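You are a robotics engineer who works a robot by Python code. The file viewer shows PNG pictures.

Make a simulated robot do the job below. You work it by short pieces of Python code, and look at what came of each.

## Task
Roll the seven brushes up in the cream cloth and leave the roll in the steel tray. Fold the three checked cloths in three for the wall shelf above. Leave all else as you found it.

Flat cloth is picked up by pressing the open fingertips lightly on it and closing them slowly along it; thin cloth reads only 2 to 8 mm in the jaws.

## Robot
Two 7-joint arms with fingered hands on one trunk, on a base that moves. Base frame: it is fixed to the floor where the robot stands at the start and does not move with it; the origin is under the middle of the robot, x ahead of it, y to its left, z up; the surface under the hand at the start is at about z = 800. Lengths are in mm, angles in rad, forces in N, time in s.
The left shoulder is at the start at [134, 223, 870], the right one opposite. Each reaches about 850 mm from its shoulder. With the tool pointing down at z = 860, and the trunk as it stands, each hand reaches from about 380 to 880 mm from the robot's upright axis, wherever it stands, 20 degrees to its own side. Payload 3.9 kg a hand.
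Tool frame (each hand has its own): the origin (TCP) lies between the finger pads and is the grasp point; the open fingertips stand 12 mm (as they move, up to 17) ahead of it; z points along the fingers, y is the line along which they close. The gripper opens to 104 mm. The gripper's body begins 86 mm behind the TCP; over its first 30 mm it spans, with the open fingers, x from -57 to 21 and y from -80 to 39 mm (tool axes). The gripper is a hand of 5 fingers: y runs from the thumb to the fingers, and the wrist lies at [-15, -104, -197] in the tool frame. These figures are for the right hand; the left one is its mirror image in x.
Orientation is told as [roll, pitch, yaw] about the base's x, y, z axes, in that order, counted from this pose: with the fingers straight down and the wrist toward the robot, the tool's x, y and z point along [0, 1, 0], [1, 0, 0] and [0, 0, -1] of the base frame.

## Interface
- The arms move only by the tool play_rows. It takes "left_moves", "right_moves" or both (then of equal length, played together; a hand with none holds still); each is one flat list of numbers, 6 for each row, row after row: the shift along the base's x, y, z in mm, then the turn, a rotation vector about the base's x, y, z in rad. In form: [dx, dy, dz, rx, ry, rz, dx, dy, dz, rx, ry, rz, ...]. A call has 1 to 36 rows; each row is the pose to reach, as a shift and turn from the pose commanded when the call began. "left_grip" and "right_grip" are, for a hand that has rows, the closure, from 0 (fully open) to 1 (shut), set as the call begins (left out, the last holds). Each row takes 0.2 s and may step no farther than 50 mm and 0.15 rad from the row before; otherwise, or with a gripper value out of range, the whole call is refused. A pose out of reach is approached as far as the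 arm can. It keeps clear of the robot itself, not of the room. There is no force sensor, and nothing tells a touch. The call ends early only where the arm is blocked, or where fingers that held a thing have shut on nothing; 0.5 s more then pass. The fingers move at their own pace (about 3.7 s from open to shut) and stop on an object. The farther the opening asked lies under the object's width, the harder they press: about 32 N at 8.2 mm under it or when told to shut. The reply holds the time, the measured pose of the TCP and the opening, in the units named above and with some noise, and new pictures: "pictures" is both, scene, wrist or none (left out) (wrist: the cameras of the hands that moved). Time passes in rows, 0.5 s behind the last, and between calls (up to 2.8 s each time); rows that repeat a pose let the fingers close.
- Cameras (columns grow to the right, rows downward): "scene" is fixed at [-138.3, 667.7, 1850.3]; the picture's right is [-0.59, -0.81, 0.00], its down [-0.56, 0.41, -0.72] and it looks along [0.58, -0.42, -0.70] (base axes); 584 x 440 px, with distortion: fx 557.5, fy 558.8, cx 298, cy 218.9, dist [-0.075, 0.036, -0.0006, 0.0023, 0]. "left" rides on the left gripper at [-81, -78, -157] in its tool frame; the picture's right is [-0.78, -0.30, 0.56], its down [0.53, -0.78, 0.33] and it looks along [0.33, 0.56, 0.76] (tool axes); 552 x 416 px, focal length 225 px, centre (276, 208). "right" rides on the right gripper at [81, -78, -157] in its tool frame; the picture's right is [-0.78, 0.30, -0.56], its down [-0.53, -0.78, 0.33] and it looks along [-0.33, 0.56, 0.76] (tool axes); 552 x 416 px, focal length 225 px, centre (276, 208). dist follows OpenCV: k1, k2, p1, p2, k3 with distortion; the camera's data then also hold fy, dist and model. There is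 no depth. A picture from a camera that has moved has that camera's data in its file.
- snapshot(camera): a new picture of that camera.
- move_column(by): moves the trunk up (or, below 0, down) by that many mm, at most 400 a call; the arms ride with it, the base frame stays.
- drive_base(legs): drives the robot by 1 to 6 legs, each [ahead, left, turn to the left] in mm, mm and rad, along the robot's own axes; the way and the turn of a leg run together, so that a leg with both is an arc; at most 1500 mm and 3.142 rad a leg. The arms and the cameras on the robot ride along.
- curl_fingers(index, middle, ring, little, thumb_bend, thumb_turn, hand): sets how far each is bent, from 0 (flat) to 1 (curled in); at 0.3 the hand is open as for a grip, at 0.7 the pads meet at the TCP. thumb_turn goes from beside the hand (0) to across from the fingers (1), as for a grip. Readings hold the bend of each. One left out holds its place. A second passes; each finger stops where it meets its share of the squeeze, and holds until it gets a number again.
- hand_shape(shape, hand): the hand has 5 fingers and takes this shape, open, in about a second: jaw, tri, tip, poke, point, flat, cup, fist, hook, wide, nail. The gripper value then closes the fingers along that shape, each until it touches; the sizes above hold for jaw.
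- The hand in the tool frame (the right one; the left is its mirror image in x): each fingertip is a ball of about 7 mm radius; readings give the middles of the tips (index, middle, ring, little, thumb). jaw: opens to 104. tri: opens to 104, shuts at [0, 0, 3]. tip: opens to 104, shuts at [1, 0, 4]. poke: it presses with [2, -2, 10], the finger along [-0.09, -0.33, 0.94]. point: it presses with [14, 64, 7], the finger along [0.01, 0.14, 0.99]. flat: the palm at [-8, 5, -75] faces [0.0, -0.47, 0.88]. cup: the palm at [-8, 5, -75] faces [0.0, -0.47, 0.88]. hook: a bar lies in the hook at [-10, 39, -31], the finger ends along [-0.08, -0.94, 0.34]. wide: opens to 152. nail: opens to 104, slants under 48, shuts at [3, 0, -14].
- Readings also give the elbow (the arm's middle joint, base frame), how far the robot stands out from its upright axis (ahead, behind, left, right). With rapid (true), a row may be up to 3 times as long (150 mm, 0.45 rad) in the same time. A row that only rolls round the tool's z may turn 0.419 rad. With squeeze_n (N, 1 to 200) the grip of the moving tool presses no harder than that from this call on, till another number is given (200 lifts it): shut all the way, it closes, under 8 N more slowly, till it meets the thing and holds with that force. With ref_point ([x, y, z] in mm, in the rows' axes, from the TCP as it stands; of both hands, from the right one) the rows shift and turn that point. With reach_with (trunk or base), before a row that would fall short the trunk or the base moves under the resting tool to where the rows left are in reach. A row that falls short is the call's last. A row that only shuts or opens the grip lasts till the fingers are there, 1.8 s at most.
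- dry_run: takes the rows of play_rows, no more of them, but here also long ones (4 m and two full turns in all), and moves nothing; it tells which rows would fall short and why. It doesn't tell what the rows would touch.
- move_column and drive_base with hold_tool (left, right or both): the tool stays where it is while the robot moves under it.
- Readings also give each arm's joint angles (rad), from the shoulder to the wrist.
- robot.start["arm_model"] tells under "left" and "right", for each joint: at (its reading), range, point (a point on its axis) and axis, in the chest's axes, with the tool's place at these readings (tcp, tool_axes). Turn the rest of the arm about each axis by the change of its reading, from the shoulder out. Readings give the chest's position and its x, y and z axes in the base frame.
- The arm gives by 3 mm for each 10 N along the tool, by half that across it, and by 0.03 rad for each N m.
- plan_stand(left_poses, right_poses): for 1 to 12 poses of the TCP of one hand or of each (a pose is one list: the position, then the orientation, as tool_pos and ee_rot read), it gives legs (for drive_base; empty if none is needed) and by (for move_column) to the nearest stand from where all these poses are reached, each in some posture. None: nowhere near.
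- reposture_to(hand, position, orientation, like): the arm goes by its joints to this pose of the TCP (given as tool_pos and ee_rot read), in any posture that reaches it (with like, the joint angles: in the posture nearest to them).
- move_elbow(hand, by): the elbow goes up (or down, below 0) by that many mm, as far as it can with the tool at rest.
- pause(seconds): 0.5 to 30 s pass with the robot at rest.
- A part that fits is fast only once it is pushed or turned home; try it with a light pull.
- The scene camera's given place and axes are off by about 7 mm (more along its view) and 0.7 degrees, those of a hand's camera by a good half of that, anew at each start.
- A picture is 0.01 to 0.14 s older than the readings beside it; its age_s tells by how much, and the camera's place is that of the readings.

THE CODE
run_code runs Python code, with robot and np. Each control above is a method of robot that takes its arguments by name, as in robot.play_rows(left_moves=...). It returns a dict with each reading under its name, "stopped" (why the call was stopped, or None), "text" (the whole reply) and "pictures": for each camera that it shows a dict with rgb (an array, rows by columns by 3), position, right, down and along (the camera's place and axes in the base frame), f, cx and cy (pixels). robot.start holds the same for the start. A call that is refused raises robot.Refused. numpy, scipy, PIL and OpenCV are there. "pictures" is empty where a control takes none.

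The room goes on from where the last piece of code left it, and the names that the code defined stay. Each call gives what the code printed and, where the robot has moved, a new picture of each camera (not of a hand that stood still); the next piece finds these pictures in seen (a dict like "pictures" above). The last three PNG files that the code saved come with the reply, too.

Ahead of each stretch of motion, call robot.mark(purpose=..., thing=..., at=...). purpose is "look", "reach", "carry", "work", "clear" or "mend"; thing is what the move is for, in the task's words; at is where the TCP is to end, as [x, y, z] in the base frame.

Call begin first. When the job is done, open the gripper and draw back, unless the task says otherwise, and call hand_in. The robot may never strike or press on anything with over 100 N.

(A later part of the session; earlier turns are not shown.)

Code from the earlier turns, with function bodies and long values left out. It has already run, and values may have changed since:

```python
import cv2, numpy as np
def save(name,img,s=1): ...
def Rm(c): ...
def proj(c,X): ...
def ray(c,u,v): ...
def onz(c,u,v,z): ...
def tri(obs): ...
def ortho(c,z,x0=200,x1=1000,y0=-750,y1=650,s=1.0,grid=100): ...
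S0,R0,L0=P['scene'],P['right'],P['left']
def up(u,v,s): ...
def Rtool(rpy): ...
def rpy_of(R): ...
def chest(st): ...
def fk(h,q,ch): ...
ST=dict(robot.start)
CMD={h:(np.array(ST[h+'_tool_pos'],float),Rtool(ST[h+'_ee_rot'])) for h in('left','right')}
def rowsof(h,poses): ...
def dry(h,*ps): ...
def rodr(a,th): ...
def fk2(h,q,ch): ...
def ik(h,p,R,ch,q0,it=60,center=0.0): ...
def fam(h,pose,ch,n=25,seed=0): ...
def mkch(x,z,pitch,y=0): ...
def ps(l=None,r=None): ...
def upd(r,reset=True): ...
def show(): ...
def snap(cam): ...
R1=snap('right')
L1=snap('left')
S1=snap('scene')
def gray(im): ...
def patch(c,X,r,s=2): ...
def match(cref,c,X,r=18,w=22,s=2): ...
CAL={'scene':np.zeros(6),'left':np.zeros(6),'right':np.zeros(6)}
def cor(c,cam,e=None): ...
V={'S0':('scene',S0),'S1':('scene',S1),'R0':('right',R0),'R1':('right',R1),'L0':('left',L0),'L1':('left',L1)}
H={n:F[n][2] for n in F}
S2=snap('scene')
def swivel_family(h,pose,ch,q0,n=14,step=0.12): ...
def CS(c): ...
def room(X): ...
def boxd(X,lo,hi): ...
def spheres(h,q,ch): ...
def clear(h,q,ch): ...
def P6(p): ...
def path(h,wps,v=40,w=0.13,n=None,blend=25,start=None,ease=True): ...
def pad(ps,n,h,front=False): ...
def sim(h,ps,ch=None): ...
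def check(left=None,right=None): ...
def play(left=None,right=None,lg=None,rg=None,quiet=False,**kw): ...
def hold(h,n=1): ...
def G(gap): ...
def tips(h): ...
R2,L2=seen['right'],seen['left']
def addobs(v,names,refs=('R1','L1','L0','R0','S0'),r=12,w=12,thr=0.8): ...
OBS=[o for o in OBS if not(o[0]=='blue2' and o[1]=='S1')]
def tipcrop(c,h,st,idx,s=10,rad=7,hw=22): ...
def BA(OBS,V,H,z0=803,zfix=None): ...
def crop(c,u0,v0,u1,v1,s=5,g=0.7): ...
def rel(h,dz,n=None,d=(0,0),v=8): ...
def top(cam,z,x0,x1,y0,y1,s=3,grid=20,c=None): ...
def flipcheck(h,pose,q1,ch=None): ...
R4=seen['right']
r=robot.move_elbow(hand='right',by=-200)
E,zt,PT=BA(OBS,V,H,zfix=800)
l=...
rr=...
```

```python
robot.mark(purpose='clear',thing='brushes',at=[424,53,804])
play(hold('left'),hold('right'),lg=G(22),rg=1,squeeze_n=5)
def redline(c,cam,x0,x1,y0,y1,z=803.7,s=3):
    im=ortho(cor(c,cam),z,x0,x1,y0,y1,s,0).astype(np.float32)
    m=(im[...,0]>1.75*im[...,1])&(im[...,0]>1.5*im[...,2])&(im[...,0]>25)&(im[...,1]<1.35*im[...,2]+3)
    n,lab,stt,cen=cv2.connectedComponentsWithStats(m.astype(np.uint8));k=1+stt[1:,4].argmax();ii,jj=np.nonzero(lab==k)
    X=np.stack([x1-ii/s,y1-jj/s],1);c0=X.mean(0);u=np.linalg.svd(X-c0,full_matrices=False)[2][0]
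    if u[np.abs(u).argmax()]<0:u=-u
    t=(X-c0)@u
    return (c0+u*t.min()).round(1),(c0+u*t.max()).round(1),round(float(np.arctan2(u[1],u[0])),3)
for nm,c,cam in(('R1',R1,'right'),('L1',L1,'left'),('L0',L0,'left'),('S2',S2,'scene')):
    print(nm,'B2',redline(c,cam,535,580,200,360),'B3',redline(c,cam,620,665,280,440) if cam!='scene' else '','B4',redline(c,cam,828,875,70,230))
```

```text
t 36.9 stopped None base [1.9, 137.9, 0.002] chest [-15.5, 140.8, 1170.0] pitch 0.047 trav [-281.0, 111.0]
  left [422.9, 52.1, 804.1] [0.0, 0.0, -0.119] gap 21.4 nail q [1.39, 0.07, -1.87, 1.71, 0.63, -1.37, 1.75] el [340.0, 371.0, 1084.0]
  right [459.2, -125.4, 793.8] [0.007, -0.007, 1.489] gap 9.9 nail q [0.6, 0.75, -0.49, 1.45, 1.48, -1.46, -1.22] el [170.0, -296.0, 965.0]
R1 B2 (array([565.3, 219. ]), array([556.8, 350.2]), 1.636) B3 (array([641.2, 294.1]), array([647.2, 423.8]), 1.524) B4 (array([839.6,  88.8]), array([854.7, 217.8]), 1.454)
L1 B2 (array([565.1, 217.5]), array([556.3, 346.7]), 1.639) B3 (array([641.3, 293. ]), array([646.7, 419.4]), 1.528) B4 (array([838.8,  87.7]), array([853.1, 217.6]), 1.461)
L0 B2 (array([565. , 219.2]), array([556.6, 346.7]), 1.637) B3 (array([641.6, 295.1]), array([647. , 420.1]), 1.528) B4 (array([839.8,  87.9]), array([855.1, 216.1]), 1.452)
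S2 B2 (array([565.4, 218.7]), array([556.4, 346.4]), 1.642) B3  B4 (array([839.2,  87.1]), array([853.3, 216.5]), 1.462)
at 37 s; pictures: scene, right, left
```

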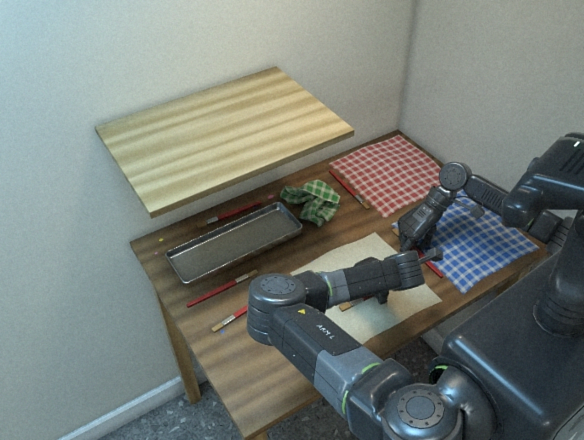

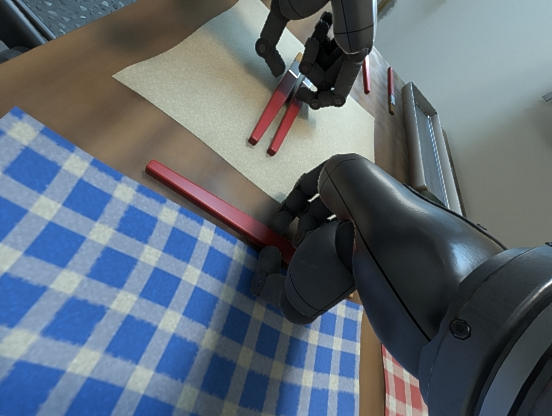

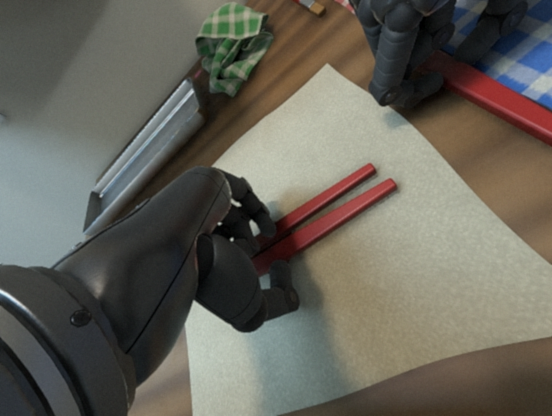

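```python
robot.mark(purpose='reach',thing='brushes',at=[560.3,321.5,793])
l=path('left',[[426,58,835,0,0,-0.11],[545,300,845,0,0,0.06],[560.3,321.5,818,0,0,0.067],[560.3,321.5,793,0,0,0.067]],v=[25,42,25,10])
rr=rel('right',40)
if check(l,rr): play(l,rr,lg=G(23))
print(tips('left')[[0,4]].round(1))
```

```text
left 14 {'clear': (28, 'table', 'knuck'), 'err': np.float64(0.2), 'margin': np.float64(0.49), 'q': [1.44, 0.66, -1.88, 1.6, 0.71, -0.94, 1.42], 'el': [287.0, 550.0, 1113.0]}
right 14 {'clear': (36, 'table', 'knuck'), 'err': np.float64(0.2), 'margin': np.float64(0.48), 'q': [0.65, 0.78, -0.47, 1.52, 1.5, -1.52, -1.13], 'el': [177.0, -305.0, 977.0]}
['every row is in reach']
t 40.2 stopped None base [1.9, 137.9, 0.002] chest [-15.2, 142.2, 1169.7] pitch 0.047 trav [-281.0, 111.0]
  left [559.0, 321.0, 793.7] [0.002, -0.002, 0.068] gap 21.8 nail q [1.45, 0.65, -1.89, 1.61, 0.69, -0.95, 1.44] el [288.0, 551.0, 1113.0]
  right [459.2, -125.1, 833.4] [0.005, -0.005, 1.489] gap 9.6 nail q [0.64, 0.78, -0.47, 1.51, 1.51, -1.52, -1.14] el [175.0, -303.0, 977.0]
[[577.2 318.8 807. ]
 [539.7 316.9 808.1]]
at 40 s; pictures: scene, right, left
```

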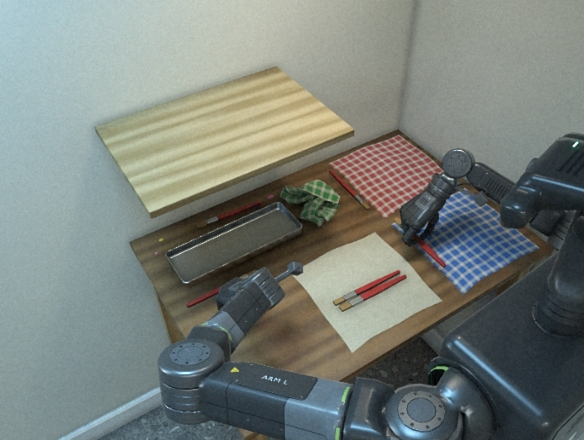

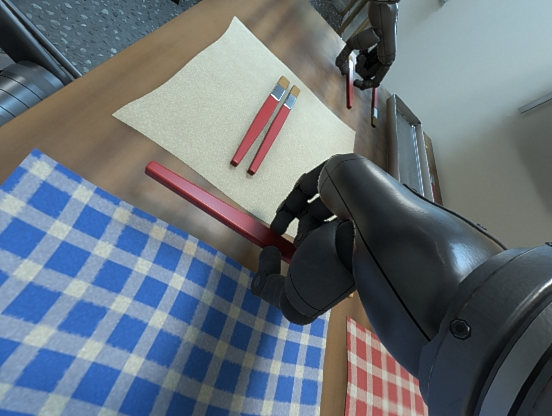

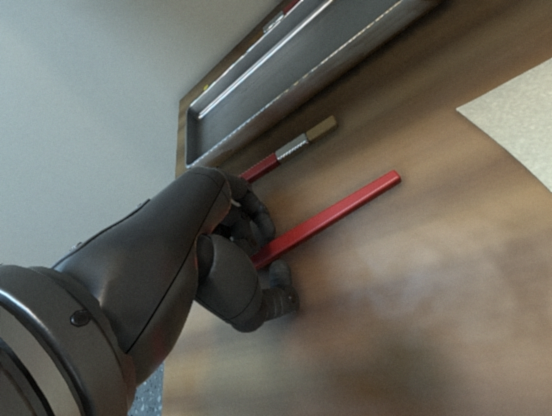

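```python
save('s.png',np.hstack([top('scene',806,360,500,-80,180,3,20),top('right',806,360,500,-80,180,3,20)]))
print(redline(seen['right'],'right',340,450,-150,-100,z=843.5),tips('right')[[0,4]].round(1))
rr=path('right',[[450,-50,845,0,0,1.0],[420,25,842,0,0,0.25],[407,46,830,0,0,-0.09],[407,46,804,0,0,-0.09]],v=[35,35,25,10])
check(None,rr)
```

```text
(array([ 354.5, -119. ]), array([ 450.1, -128.9]), -0.104) [[ 457.5 -113.3  845.7]
 [ 455.3 -138.6  848.3]]
right 18 {'clear': (37, 'side', 'elbow'), 'err': np.float64(0.2), 'margin': np.float64(0.24), 'q': [0.36, 0.34, -0.74, 2.12, -0.02, -1.69, 0.87], 'el': [136.0, -177.0, 870.0]}
['every row is in reach']
at 40 s; pictures: scene, s.png
```

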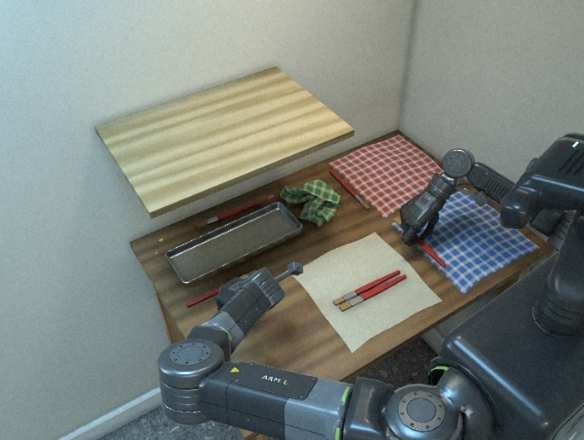

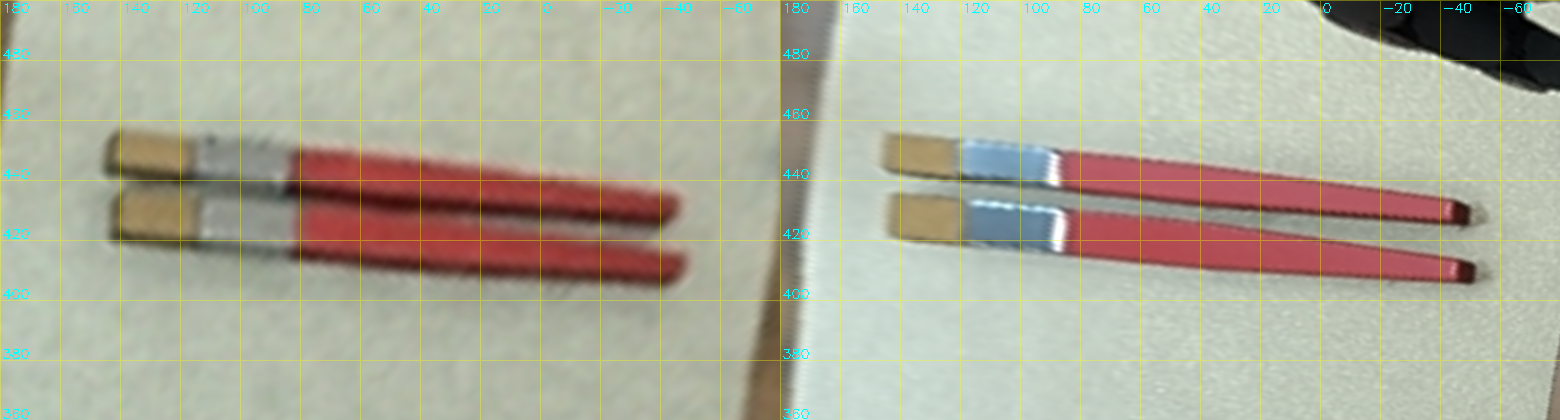

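```python
robot.mark(purpose='carry',thing='brushes',at=[408.5,39,804])
rr=path('right',[[450,-50,845,0,0,1.0],[420,22,842,0,0,0.25],[408.5,39,830,0,0,-0.063],[408.5,39,804,0,0,-0.063]],v=[35,35,25,10])
l=hold('left',10)+rel('left',44)
if check(l,rr): play(l,rr,lg=1,squeeze_n=5)
print(redline(seen['left'],'left',535,580,200,330,z=847.5))
save('s.png',top('right',814,360,500,-80,180,4,20))
```

```text
left 17 {'clear': (28, 'table', 'knuck'), 'err': np.float64(0.1), 'margin': np.float64(0.67), 'q': [1.54, 0.68, -1.87, 1.67, 0.79, -1.0, 1.38], 'el': [286.0, 558.0, 1138.0]}
right 17 {'clear': (37, 'side', 'elbow'), 'err': np.float64(0.2), 'margin': np.float64(0.27), 'q': [0.35, 0.37, -0.72, 2.13, 0.01, -1.67, 0.85], 'el': [134.0, -186.0, 872.0]}
['every row is in reach']
t 44.8 stopped None base [1.9, 137.9, 0.002] chest [-16.0, 143.3, 1171.0] pitch 0.046 trav [-281.0, 111.0]
  left [558.9, 320.3, 837.4] [0.002, -0.002, 0.068] gap 8.0 nail q [1.53, 0.68, -1.88, 1.67, 0.78, -1.0, 1.4] el [286.0, 558.0, 1137.0]
  right [407.7, 39.5, 803.9] [0.0, -0.002, -0.061] gap 9.6 nail q [0.33, 0.36, -0.7, 2.12, -0.01, -1.65, 0.82] el [126.0, -182.0, 871.0]
(array([542.2, 223.2]), array([538.3, 312.6]), 1.615)
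at 45 s; pictures: scene, right, left, s.png
```

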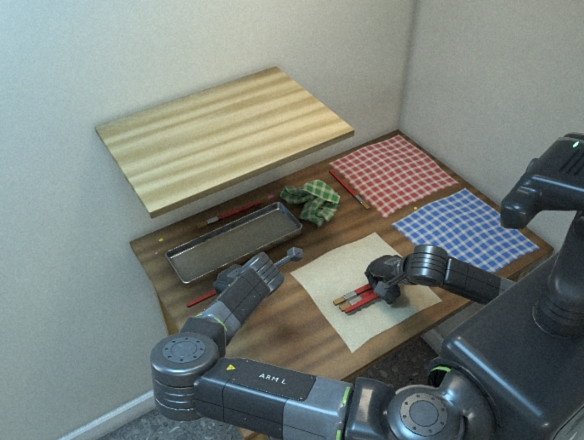

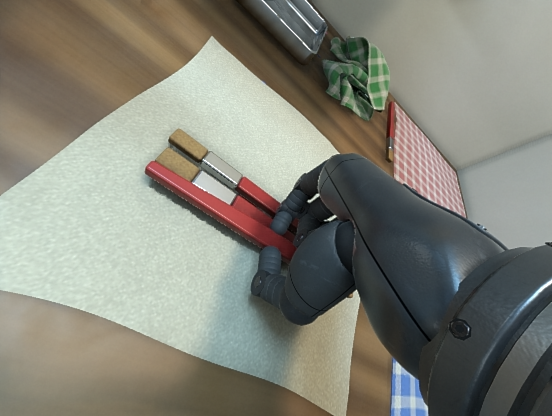

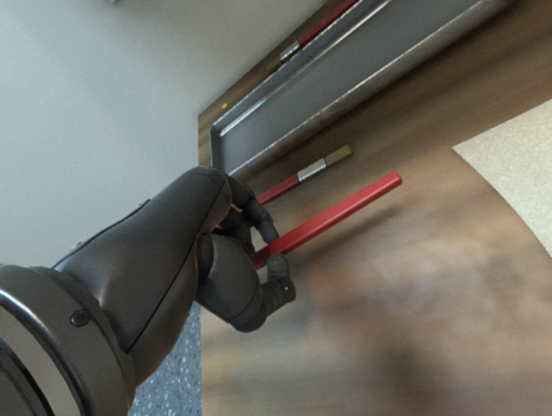

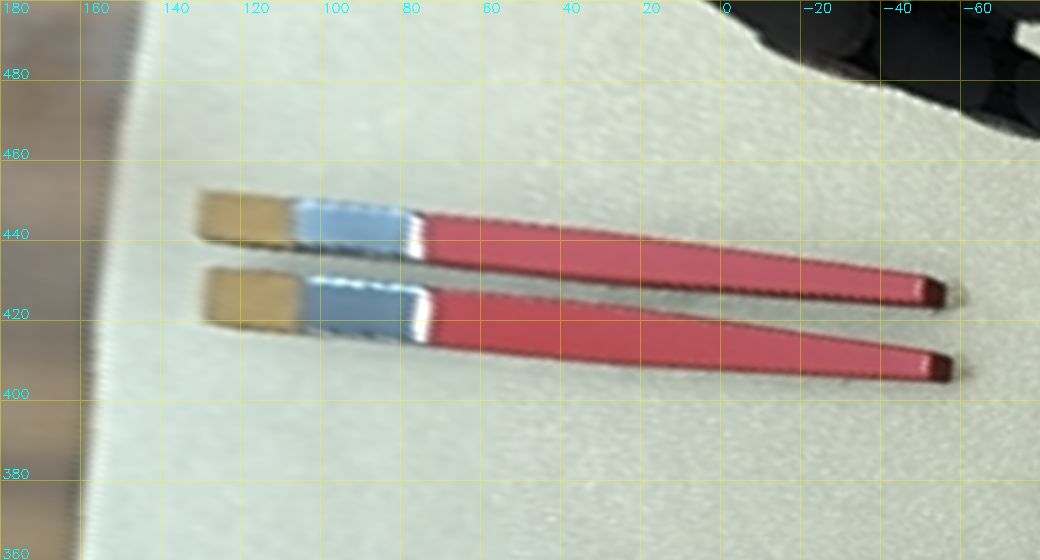

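```python
a,b,ang=redline(seen['left'],'left',535,580,200,330,z=847.5);print(a,b,ang)
def inhand(h,a,b,ang,bris_at_b):
    """brush centre and axis angle in hand terms, from handle end and direction"""
    u=(b-a)/np.linalg.norm(b-a);c=a+95*u if bris_at_b else b-95*u
    yaw=ST[h+'_ee_rot'][2];d=c-np.array(ST[h+'_tool_pos'][:2]);R=np.array([[np.cos(yaw),np.sin(yaw)],[-np.sin(yaw),np.cos(yaw)]])
    return R@d,ang-yaw
def placeTCP(off,dang,cx,cy,axis):
    yaw=axis-dang;yaw=(yaw+np.pi/2)%np.pi-np.pi/2;R=np.array([[np.cos(yaw),-np.sin(yaw)],[np.sin(yaw),np.cos(yaw)]])
    return np.array([cx,cy])-R@off,yaw
off,da=inhand('left',a,b,ang,True);t,yw=placeTCP(off,da,437.5,48,np.pi/2-0.09);t=t+[1.2,1.0];print(off,da,t,yw)
robot.mark(purpose='clear',thing='brushes',at=[520,-130,880])
play(None,hold('right'),rg=G(22),quiet=True)
robot.mark(purpose='carry',thing='brushes',at=[t[0],t[1],805])
rr=path('right',[[410,30,840,0,0,-0.06],[500,-90,875,0,0,0.5],[570,-120,885,0,0,0.9]],v=[25,42,42])
l=hold('left',2)+path('left',[[470,170,845,0,0,yw+0.03],[t[0],t[1]+15,838,0,0,yw],[t[0],t[1],822,0,0,yw],[t[0],t[1],805,0,0,yw]],v=[38,35,20,9])
if check(l,rr): play(l,rr)
```

```text
[563.9 216.5] [558.1 330.3] 1.622
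[-0.44223791 -8.91369743] 1.554 [439.79298628  57.8574803 ] -0.07320367320510357
left 15 {'clear': (40, 'table', 'knuck'), 'err': np.float64(0.2), 'margin': np.float64(0.47), 'q': [1.4, 0.07, -1.86, 1.66, 0.66, -1.35, 1.75], 'el': [341.0, 370.0, 1091.0]}
right 15 {'clear': (51, 'table', 'knuck'), 'err': np.float64(0.1), 'margin': np.float64(0.25), 'q': [0.85, 0.63, -0.44, 1.35, 1.19, -1.4, -0.63], 'el': [233.0, -264.0, 991.0]}
['every row is in reach']
t 50.4 stopped None base [1.9, 137.9, 0.002] chest [-15.0, 140.9, 1170.3] pitch 0.047 trav [-281.0, 111.0]
  left [438.3, 56.5, 805.1] [0.005, 0.0, -0.075] gap 8.0 nail q [1.4, 0.06, -1.87, 1.66, 0.65, -1.36, 1.75] el [341.0, 369.0, 1088.0]
  right [569.3, -119.8, 885.1] [0.003, 0.0, 0.901] gap 22.1 nail q [0.84, 0.62, -0.43, 1.36, 1.18, -1.41, -0.63] el [231.0, -262.0, 987.0]
at 50 s; pictures: scene, right, left
```

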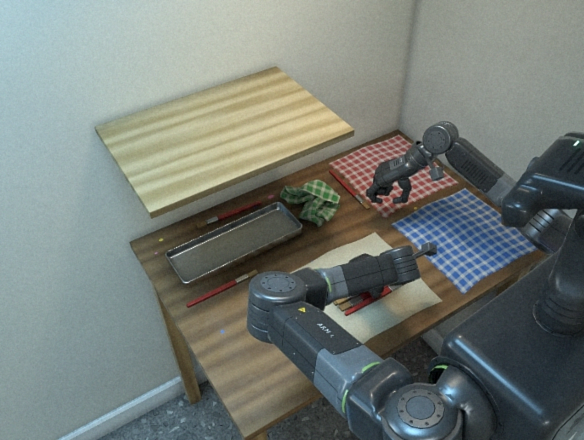

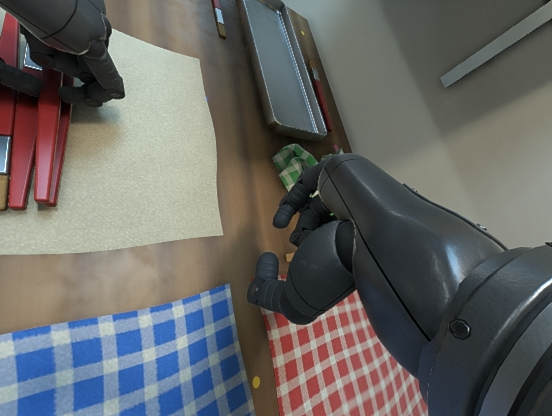

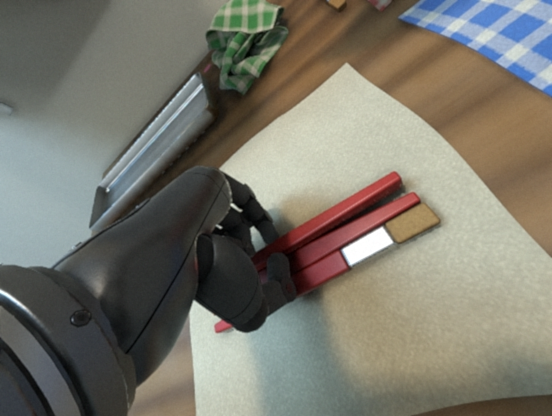

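```python
def vplane(c,origin,u,v,u0,u1,v0,v1,s=4,grid=10,gam=0.6):
    us=np.arange(u0,u1,1/s);vs=np.arange(v1,v0,-1/s);U,Vv=np.meshgrid(us,vs)
    X=np.asarray(origin,float)+U[...,None]*np.asarray(u,float)+Vv[...,None]*np.asarray(v,float)
    uv=proj(c,X).astype(np.float32);im=cv2.remap(c['rgb'],uv[...,0],uv[...,1],cv2.INTER_CUBIC)
    im=(255*(im/255.)**gam).astype(np.uint8);ov=im.copy()
    for g in range(int(np.ceil(u0/grid)*grid),int(u1),grid):
        q=int((g-u0)*s);cv2.line(ov,(q,0),(q,im.shape[0]),(255,255,0),1)
    for g in range(int(np.ceil(v0/grid)*grid),int(v1),grid):
        q=int((v1-g)*s);cv2.line(ov,(0,q),(im.shape[1],q),(255,255,0),1)
    im=cv2.addWeighted(ov,.3,im,.7,0)
    for g in range(int(np.ceil(u0/grid)*grid),int(u1),grid): cv2.putText(im,str(g),(int((g-u0)*s)+1,10),0,.35,(0,255,255),1)
    for g in range(int(np.ceil(v0/grid)*grid),int(v1),grid): cv2.putText(im,str(g),(1,int((v1-g)*s)-1),0,.35,(0,255,255),1)
    return im
p=np.array(ST['left_tool_pos']);R=Rtool(ST['left_ee_rot'])
a=vplane(cor(seen['left'],'left'),p+R@[-2,0,0],R[:,1],-R[:,2],-70,80,-10,100,5)
b=vplane(cor(seen['right'],'right'),p+R@[-2,0,0],R[:,1],-R[:,2],-70,80,-10,100,5)
save('t.png',np.hstack([a,b]))
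save('r.png',np.vstack([top(cam,z,660,900,40,430,2.5,20,c=c) for cam,c,z in(('right',R1,824),('left',L1,824))]))
save('s.png',np.vstack([top(cam,z,660,900,40,430,2.5,20,c=c) for cam,c,z in(('scene',seen['scene'],824),('right',R2,824))]))
```

```text
at 50 s; pictures: t.png, r.png, s.png
```

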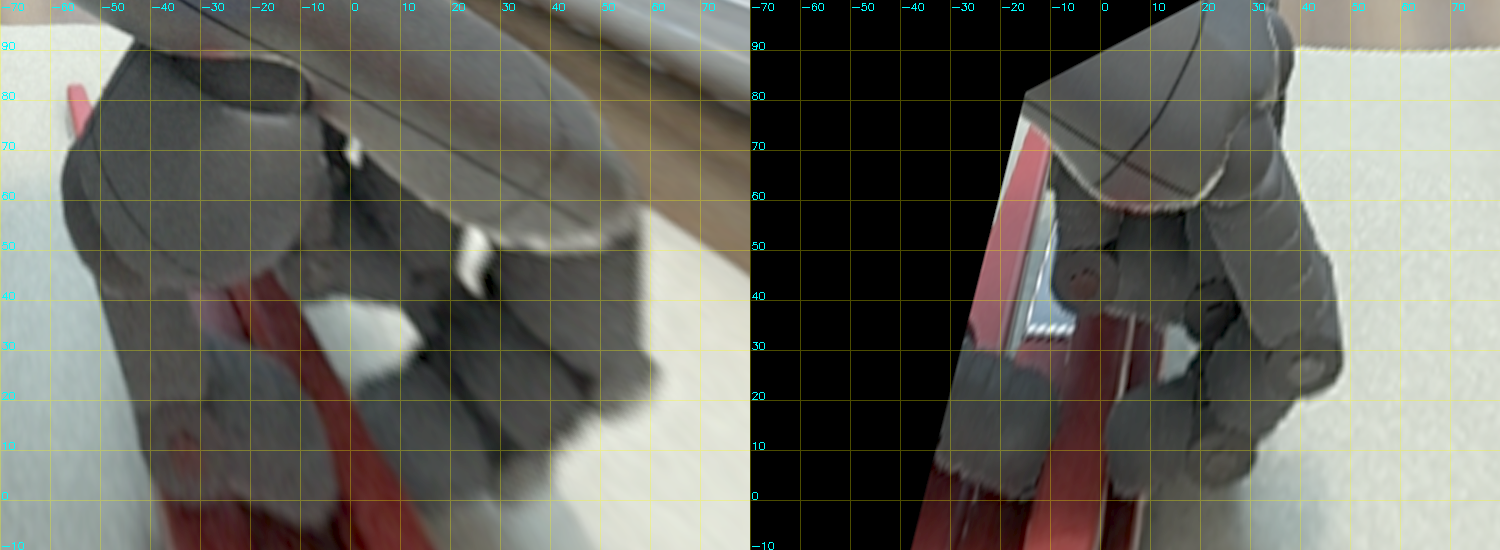

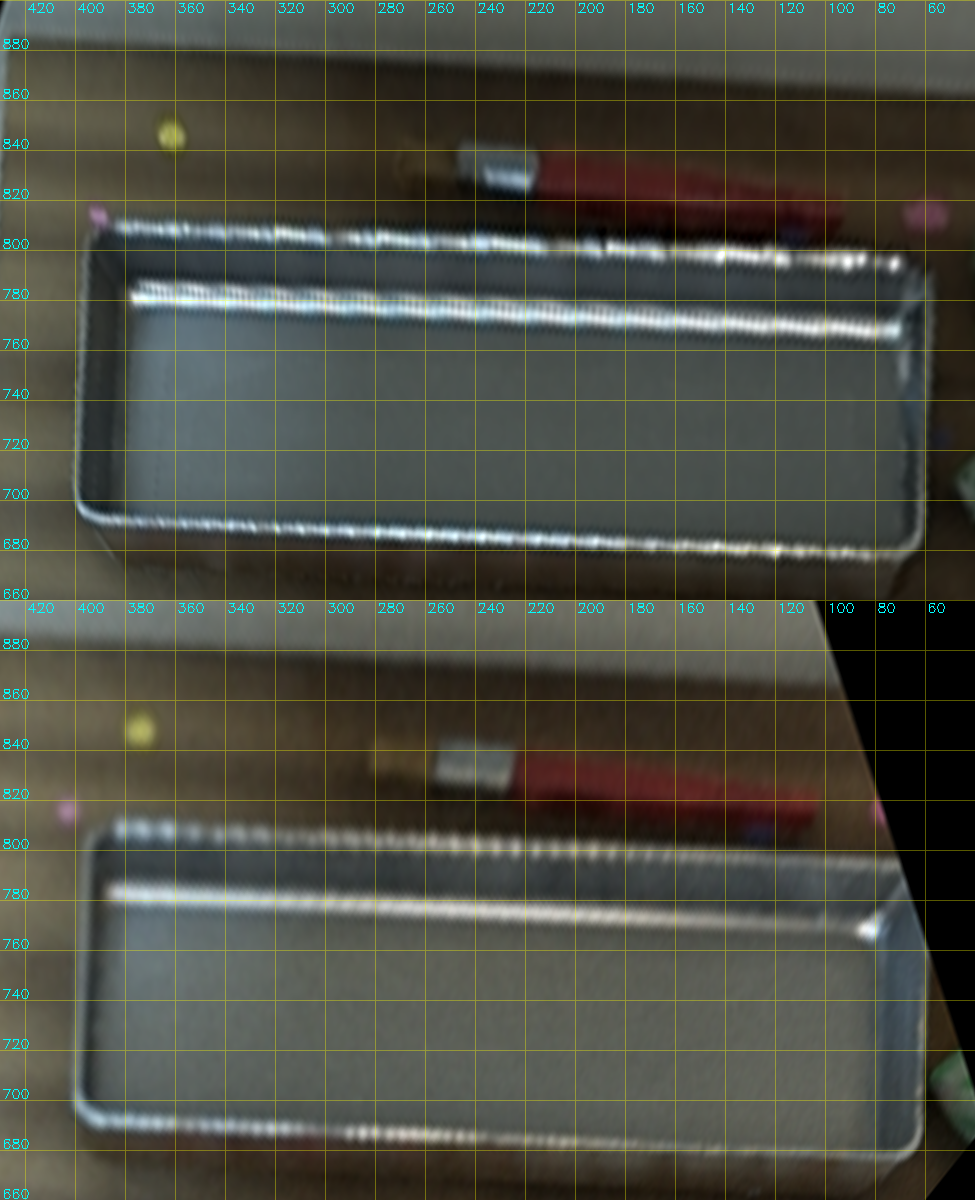

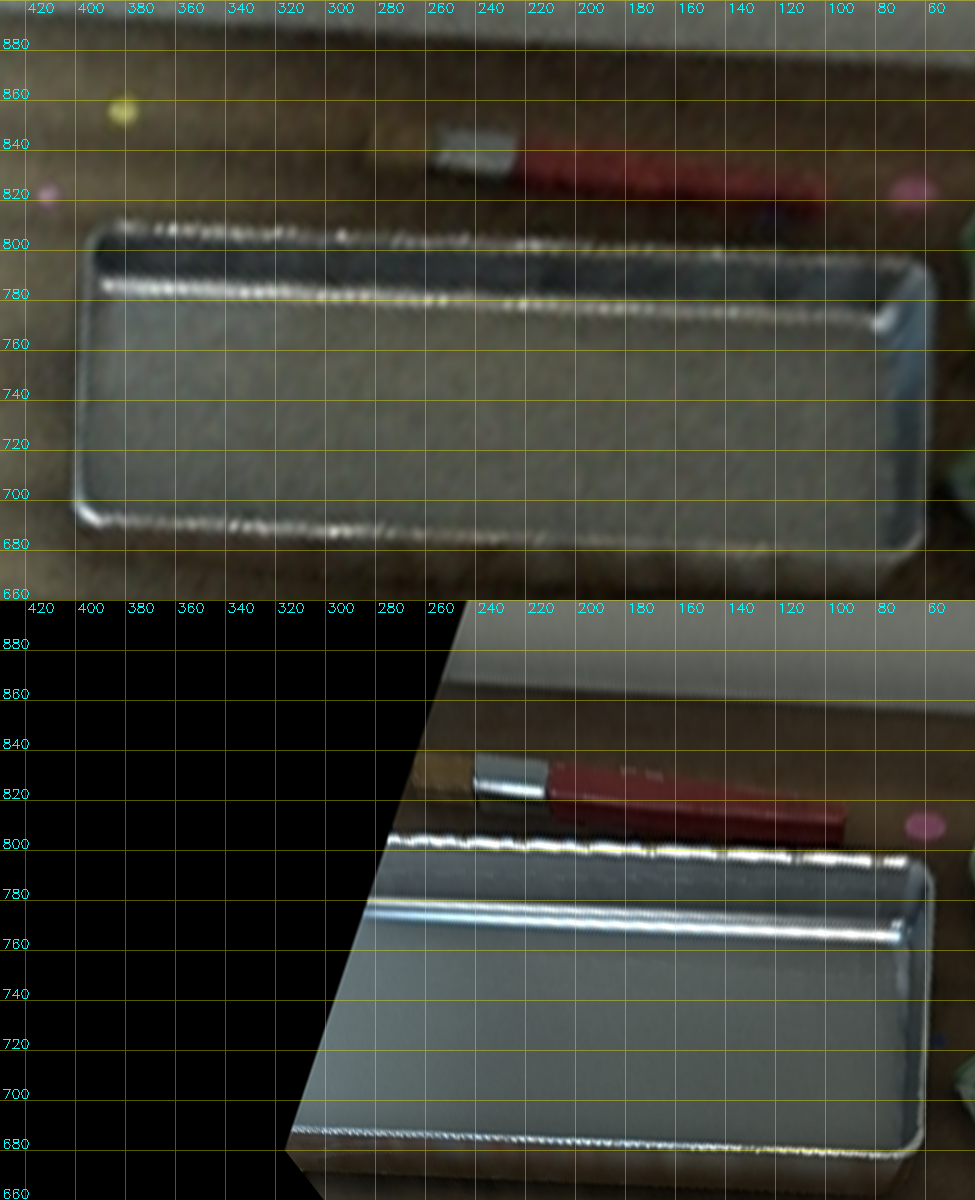

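```python
robot.mark(purpose='clear',thing='brushes',at=[438,57,805])
play(hold('left'),lg=G(18),quiet=True)
robot.mark(purpose='reach',thing='brushes',at=[627,328,840])
play(path('left',[[440,60,832,0,0,-0.07]],v=15,ease=False),quiet=True)
l=path('left',[[590,290,858,0,0,-0.05],[626,328,842,0,0,-0.044]],v=[42,25])
if check(l): play(l,lg=G(48))
print(ST['left_fingertips'])
c=snap('left');p=np.array(ST['left_tool_pos']);R=Rtool(ST['left_ee_rot'])
save('t.png',vplane(cor(c,'left'),p+R@[-2,0,0],R[:,1],-R[:,2],-70,80,-10,100,5))
```

```text
left 11 {'clear': (65, 'shelf', 'wrist'), 'err': np.float64(0.3), 'margin': np.float64(0.54), 'q': [1.53, 0.59, -1.83, 1.36, 0.99, -0.82, 1.03], 'el': [302.0, 532.0, 1135.0]}
['every row is in reach']
t 55.3 stopped None base [1.9, 137.9, 0.002] chest [-14.5, 142.3, 1169.8] pitch 0.048 trav [-281.0, 111.0]
  left [625.1, 327.8, 842.0] [0.0, 0.002, -0.044] gap 48.3 nail q [1.53, 0.59, -1.84, 1.37, 0.98, -0.82, 1.05] el [302.0, 535.0, 1135.0]
  right [569.4, -119.2, 885.5] [0.002, 0.0, 0.901] gap 22.1 nail q [0.84, 0.62, -0.43, 1.37, 1.18, -1.41, -0.63] el [231.0, -263.0, 987.0]
[[-0.5, 30.5, -14.0], [9.0, -3.9, -46.8], [25.0, -7.1, -54.1], [36.6, -8.6, -62.1], [-1.1, -32.1, -14.0]]
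at 55 s; pictures: scene, left, t.png
```

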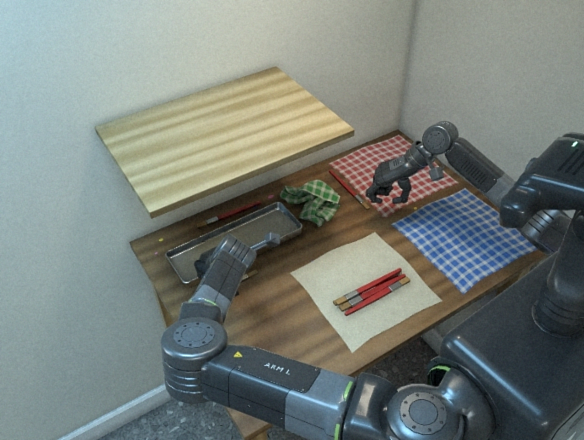

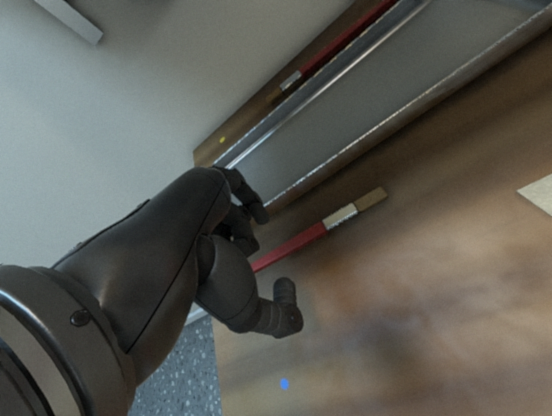

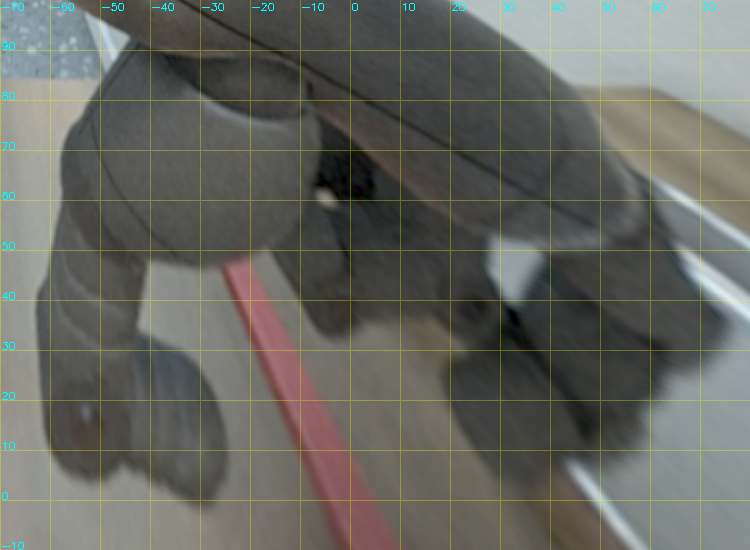

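```python
robot.mark(purpose='reach',thing='brushes',at=[627.5,327,793])
play(path('left',[[627.5,327,815,0,0,-0.044],[627.5,327,793,0,0,-0.044]],v=[16,8]))
print(tips('left')[[0,4]].round(1))
c=snap('left');save('t.png',crop(c,200,130,400,340,4))
```

```text
t 56.9 stopped None base [1.9, 137.9, 0.002] chest [-15.1, 142.2, 1170.8] pitch 0.047 trav [-281.0, 111.0]
  left [626.7, 326.0, 794.2] [0.0, 0.0, -0.044] gap 48.0 nail q [1.44, 0.55, -1.86, 1.27, 0.92, -0.74, 1.08] el [305.0, 521.0, 1110.0]
  right [569.2, -119.3, 885.2] [0.003, 0.0, 0.901] gap 22.1 nail q [0.84, 0.62, -0.43, 1.36, 1.18, -1.41, -0.63] el [231.0, -263.0, 988.0]
[[658.1 322.9 808. ]
 [594.6 326.3 808.2]]
at 57 s; pictures: scene, left, t.png
```

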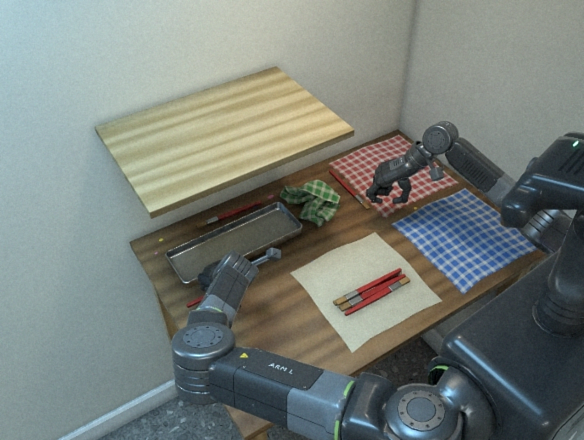

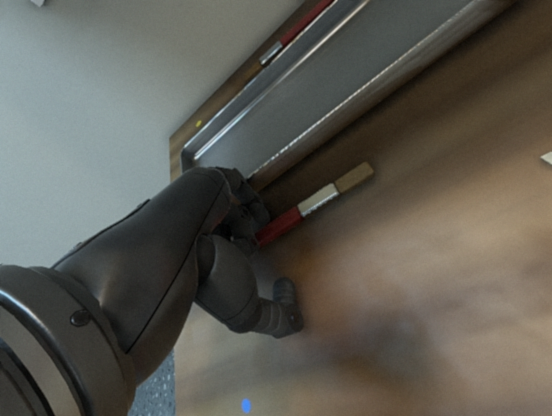

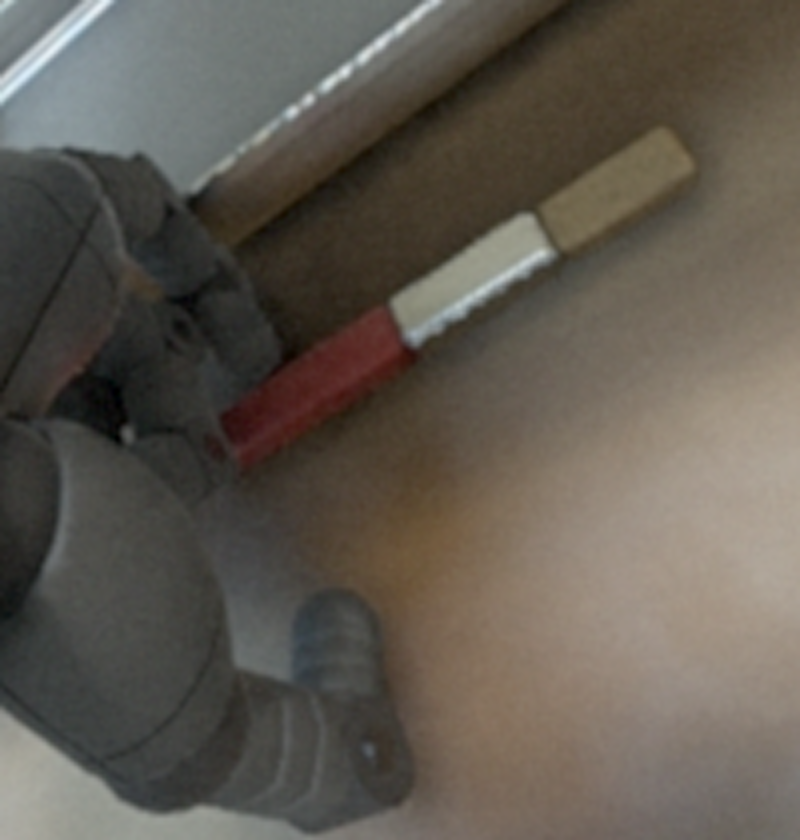

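```python
save('s.png',top('scene',812,360,500,-80,180,4,20))
play(rel('left',-0.8,n=1)*1,lg=1,squeeze_n=5)
robot.mark(purpose='carry',thing='brushes',at=[627,327,835])
if ST['left_finger_gap']>16: play(hold('left',3))
play(rel('left',40))
c=snap('left');save('l.png',top('left',843.5,590,680,210,360,5,10,c=c))
```

```text
t 59.4 stopped None base [1.9, 137.9, 0.002] chest [-15.1, 142.4, 1170.8] pitch 0.047 trav [-281.0, 111.0]
  left [626.6, 326.6, 793.4] [0.0, 0.0, -0.044] gap 7.0 nail q [1.44, 0.55, -1.86, 1.27, 0.91, -0.74, 1.09] el [305.0, 521.0, 1109.0]
  right [569.3, -119.2, 885.4] [0.003, 0.0, 0.901] gap 22.1 nail q [0.84, 0.62, -0.43, 1.36, 1.18, -1.41, -0.63] el [231.0, -263.0, 988.0]
t 60.9 stopped None base [1.9, 137.9, 0.002] chest [-14.8, 142.3, 1170.8] pitch 0.047 trav [-281.0, 111.0]
  left [625.8, 325.9, 832.8] [0.0, 0.002, -0.044] gap 6.4 nail q [1.5, 0.58, -1.83, 1.35, 0.96, -0.81, 1.05] el [303.0, 531.0, 1128.0]
  right [569.4, -119.3, 885.4] [0.003, 0.0, 0.901] gap 22.1 nail q [0.84, 0.62, -0.43, 1.36, 1.18, -1.41, -0.63] el [231.0, -263.0, 988.0]
at 61 s; pictures: scene, left, s.png, l.png
```

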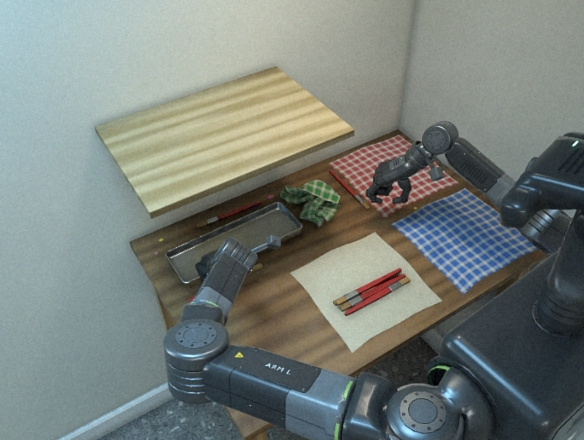

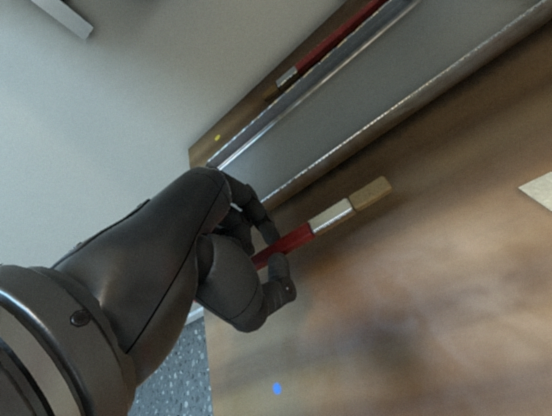

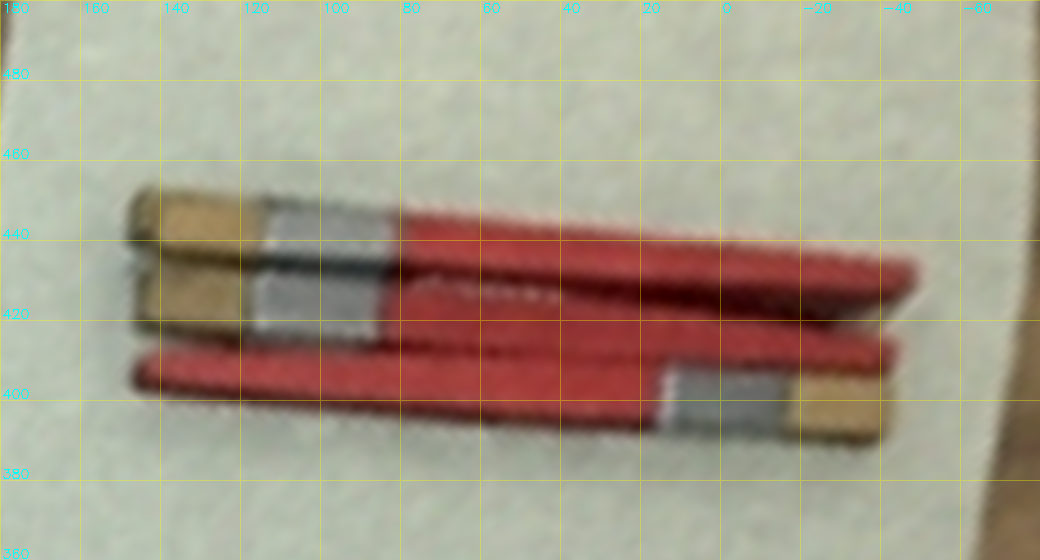

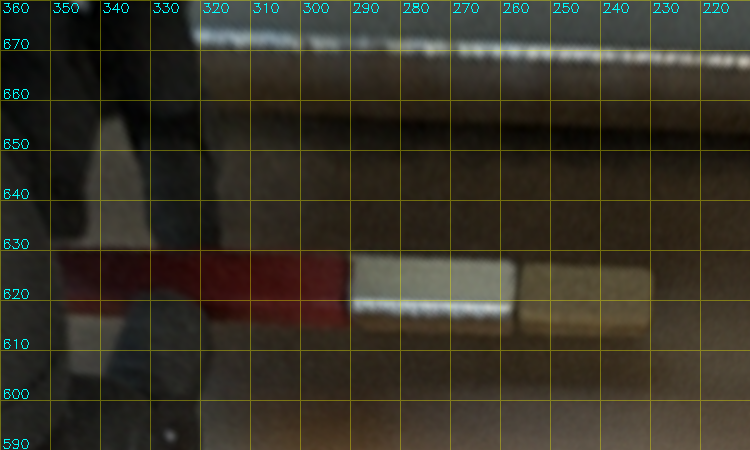

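```python
t,yw=placeTCP(np.array([-2.5,-1.5]),1.579,408.5,49,np.pi/2-0.08);t=t+[1.3,1.2]
robot.mark(purpose='carry',thing='brushes',at=[t[0],t[1],805])
l=path('left',[[480,150,848,0,0,yw],[t[0]+5,t[1]+12,842,0,0,yw],[t[0],t[1],824,0,0,yw],[t[0],t[1],805,0,0,yw]],v=[40,35,20,9])
if check(l):
    play(l,quiet=True)
    robot.mark(purpose='clear',thing='brushes',at=[560,215,880])
    play(hold('left'),lg=G(16),quiet=True)
    l=path('left',[[t[0],t[1]+3,835,0,0,yw],[560,215,880,0,0,-0.115]],v=[18,42])
    if check(l): play(l)
for dx in (100,130,160,190):
  for dy in (0,-40,-80):
    c0,Rc=chest(ST);chx=(c0+[dx,dy,0],Rc);o=[]
    for h,pose in(('left',[851,188,793,0,0,-0.115]),('right',[732,-139,793,0,0,1.5]),('left',[423,53,815,0,0,-0.09]),('right',[423,45,815,0,0,-0.09])):
        q,e,J=ik(h,np.array(pose[:3],float),Rtool(pose[3:]),chx,ST[h+'_joint angles'],it=80);o.append((round(e),round(q[3],2),round(q[5],2),clear(h,q,chx)[0]))
    print(dx,dy,o)
```

```text
left 15 {'clear': (40, 'table', 'knuck'), 'err': np.float64(0.1), 'margin': np.float64(0.46), 'q': [1.38, 0.06, -1.86, 1.73, 0.63, -1.42, 1.79], 'el': [340.0, 366.0, 1083.0]}
['every row is in reach']
left 9 {'clear': (49, 'table', 'knuck'), 'err': np.float64(0.3), 'margin': np.float64(0.47), 'q': [1.57, 0.49, -1.79, 1.63, 0.89, -1.06, 1.27], 'el': [320.0, 502.0, 1149.0]}
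['every row is in reach']
t 68.2 stopped None base [1.9, 137.9, 0.002] chest [-14.6, 141.8, 1169.9] pitch 0.048 trav [-281.0, 111.0]
  left [559.0, 214.0, 880.3] [0.004, 0.003, -0.117] gap 16.0 nail q [1.58, 0.48, -1.8, 1.64, 0.88, -1.07, 1.28] el [320.0, 502.0, 1149.0]
  right [569.7, -119.6, 885.3] [0.003, 0.0, 0.901] gap 22.1 nail q [0.84, 0.62, -0.43, 1.36, 1.18, -1.41, -0.63] el [231.0, -263.1, 987.0]
100 0 [(301, np.float64(0.03), np.float64(-0.73), 11), (819, np.float64(0.03), np.float64(-2.01), -37), (0, np.float64(1.98), np.float64(-1.65), 50), (0, np.float64(2.38), np.float64(-1.82), 22)]
100 -40 [(2136, np.float64(0.03), np.float64(2.01), 330), (153, np.float64(0.03), np.float64(-1.4), 81), (0, np.float64(2.09), np.float64(-1.65), 50), (0, np.float64(2.31), np.float64(-1.87), 6)]
100 -80 [(171, np.float64(0.09), np.float64(0.74), -2), (26, np.float64(0.47), np.float64(-1.43), 31), (0, np.float64(2.19), np.float64(-1.63), 50), (0, np.float64(2.22), np.float64(-1.9), -6)]
130 0 [(23, np.float64(0.03), np.float64(-0.65), 15), (0, np.float64(0.23), np.float64(-1.49), 28), (0, np.float64(2.04), np.float64(-1.73), 50), (0, np.float64(2.45), np.float64(-1.85), 14)]
130 -40 [(0, np.float64(0.23), np.float64(-0.66), 3), (0, np.float64(0.48), np.float64(-1.48), 28), (0, np.float64(2.15), np.float64(-1.73), 50), (0, np.float64(2.37), np.float64(-1.9), -4)]
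130 -80 [(0, np.float64(0.41), np.float64(-0.65), 2), (0, np.float64(0.58), np.float64(-1.46), 28), (0, np.float64(2.26), np.float64(-1.72), 50), (0, np.float64(2.28), np.float64(-1.94), -16)]
160 0 [(0, np.float64(0.64), np.float64(-0.72), 2), (0, np.float64(0.73), np.float64(-1.54), 28), (0, np.float64(2.09), np.float64(-1.81), 50), (0, np.float64(2.51), np.float64(-1.86), 8)]
160 -40 [(0, np.float64(0.74), np.float64(-0.7), 2), (0, np.float64(0.82), np.float64(-1.51), 28), (0, np.float64(2.2), np.float64(-1.82), 50), (0, np.float64(2.43), np.float64(-1.92), -12)]
160 -80 [(0, np.float64(0.8), np.float64(-0.67), 2), (0, np.float64(0.89), np.float64(-1.48), 28), (0, np.float64(2.31), np.float64(-1.81), 50), (0, np.float64(2.34), np.float64(-1.97), -25)]
190 0 [(0, np.float64(0.91), np.float64(-0.77), 2), (0, np.float64(0.98), np.float64(-1.54), 28), (0, np.float64(2.13), np.float64(-1.89), 50), (32, np.float64(2.51), np.float64(-1.86), 6)]
190 -40 [(0, np.float64(0.99), np.float64(-0.75), 2), (0, np.float64(1.05), np.float64(-1.51), 28), (0, np.float64(2.25), np.float64(-1.91), 50), (0, np.float64(2.48), np.float64(-1.94), -18)]
190 -80 [(0, np.float64(1.03), np.float64(-0.71), 2), (0, np.float64(1.1), np.float64(-1.48), 28), (0, np.float64(2.36), np.float64(-1.91), 50), (0, np.float64(2.38), np.float64(-1.99), -32)]
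at 68 s; pictures: scene, left
```

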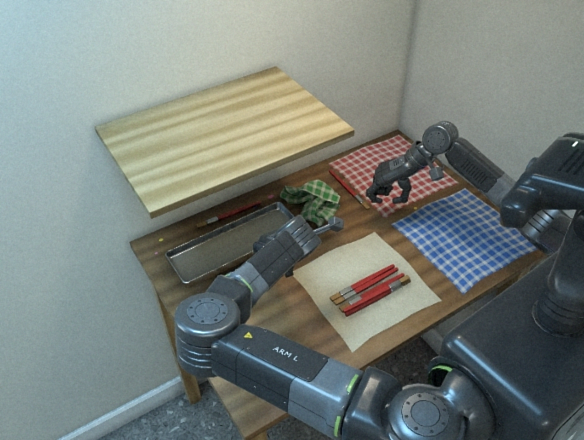

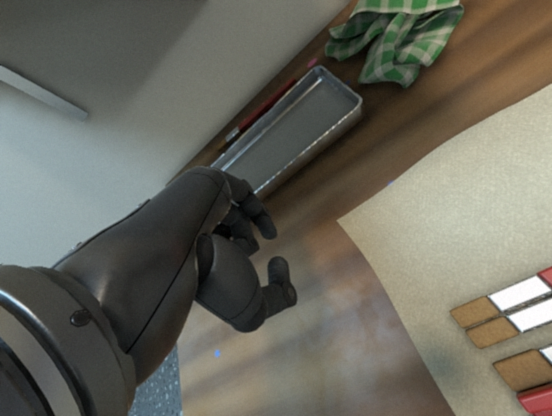

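```python
save('t.png',np.hstack([crop(R4,0,0,200,330,3.5),crop(seen['scene'],384,110,584,440,3.5)]))
save('t2.png',np.hstack([crop(S1,330,200,584,440,3),crop(S0,330,200,584,440,3)]))
def chestpt(obs):
    A=np.zeros((3,3));b=np.zeros(3)
    for c,u,v,(c0,Rc) in obs:
        cc=cor(c,'scene');d=Rc.T@ray(cc,u,v);o=Rc.T@(cc['position']-c0);M=np.eye(3)-np.outer(d,d);A+=M;b+=M@o
    return np.linalg.solve(A,b)
print(chestpt([(S0,415,347,mkch(100.6,890.3,0.459,1)),(S1,358,391,mkch(100.3,890.3,0.459,144)),(S2,443,337,mkch(-15.2,1167.6,0.048,144))]))
for z in(200,300,400): print(z,onz(cor(R1,'right'),60,375,z),onz(cor(R0,'right'),120,398,z),onz(cor(R4,'right'),40,118,z))
```

```text
[ 95.02019817 134.24212605  63.83500471]
200 [162.25326435 175.99684166 200.        ] [ 146.09730852 -144.89804354  200.        ] [-26.73825214 326.55359808 200.        ]
300 [182.20900247 175.22994686 300.        ] [ 167.72494859 -127.58501783  300.        ] [ 26.15493851 275.89181264 300.        ]
400 [202.16474059 174.46305206 400.        ] [ 189.35258865 -110.27199212  400.        ] [ 79.04812915 225.2300272  400.        ]
at 68 s; pictures: t.png, t2.png
```

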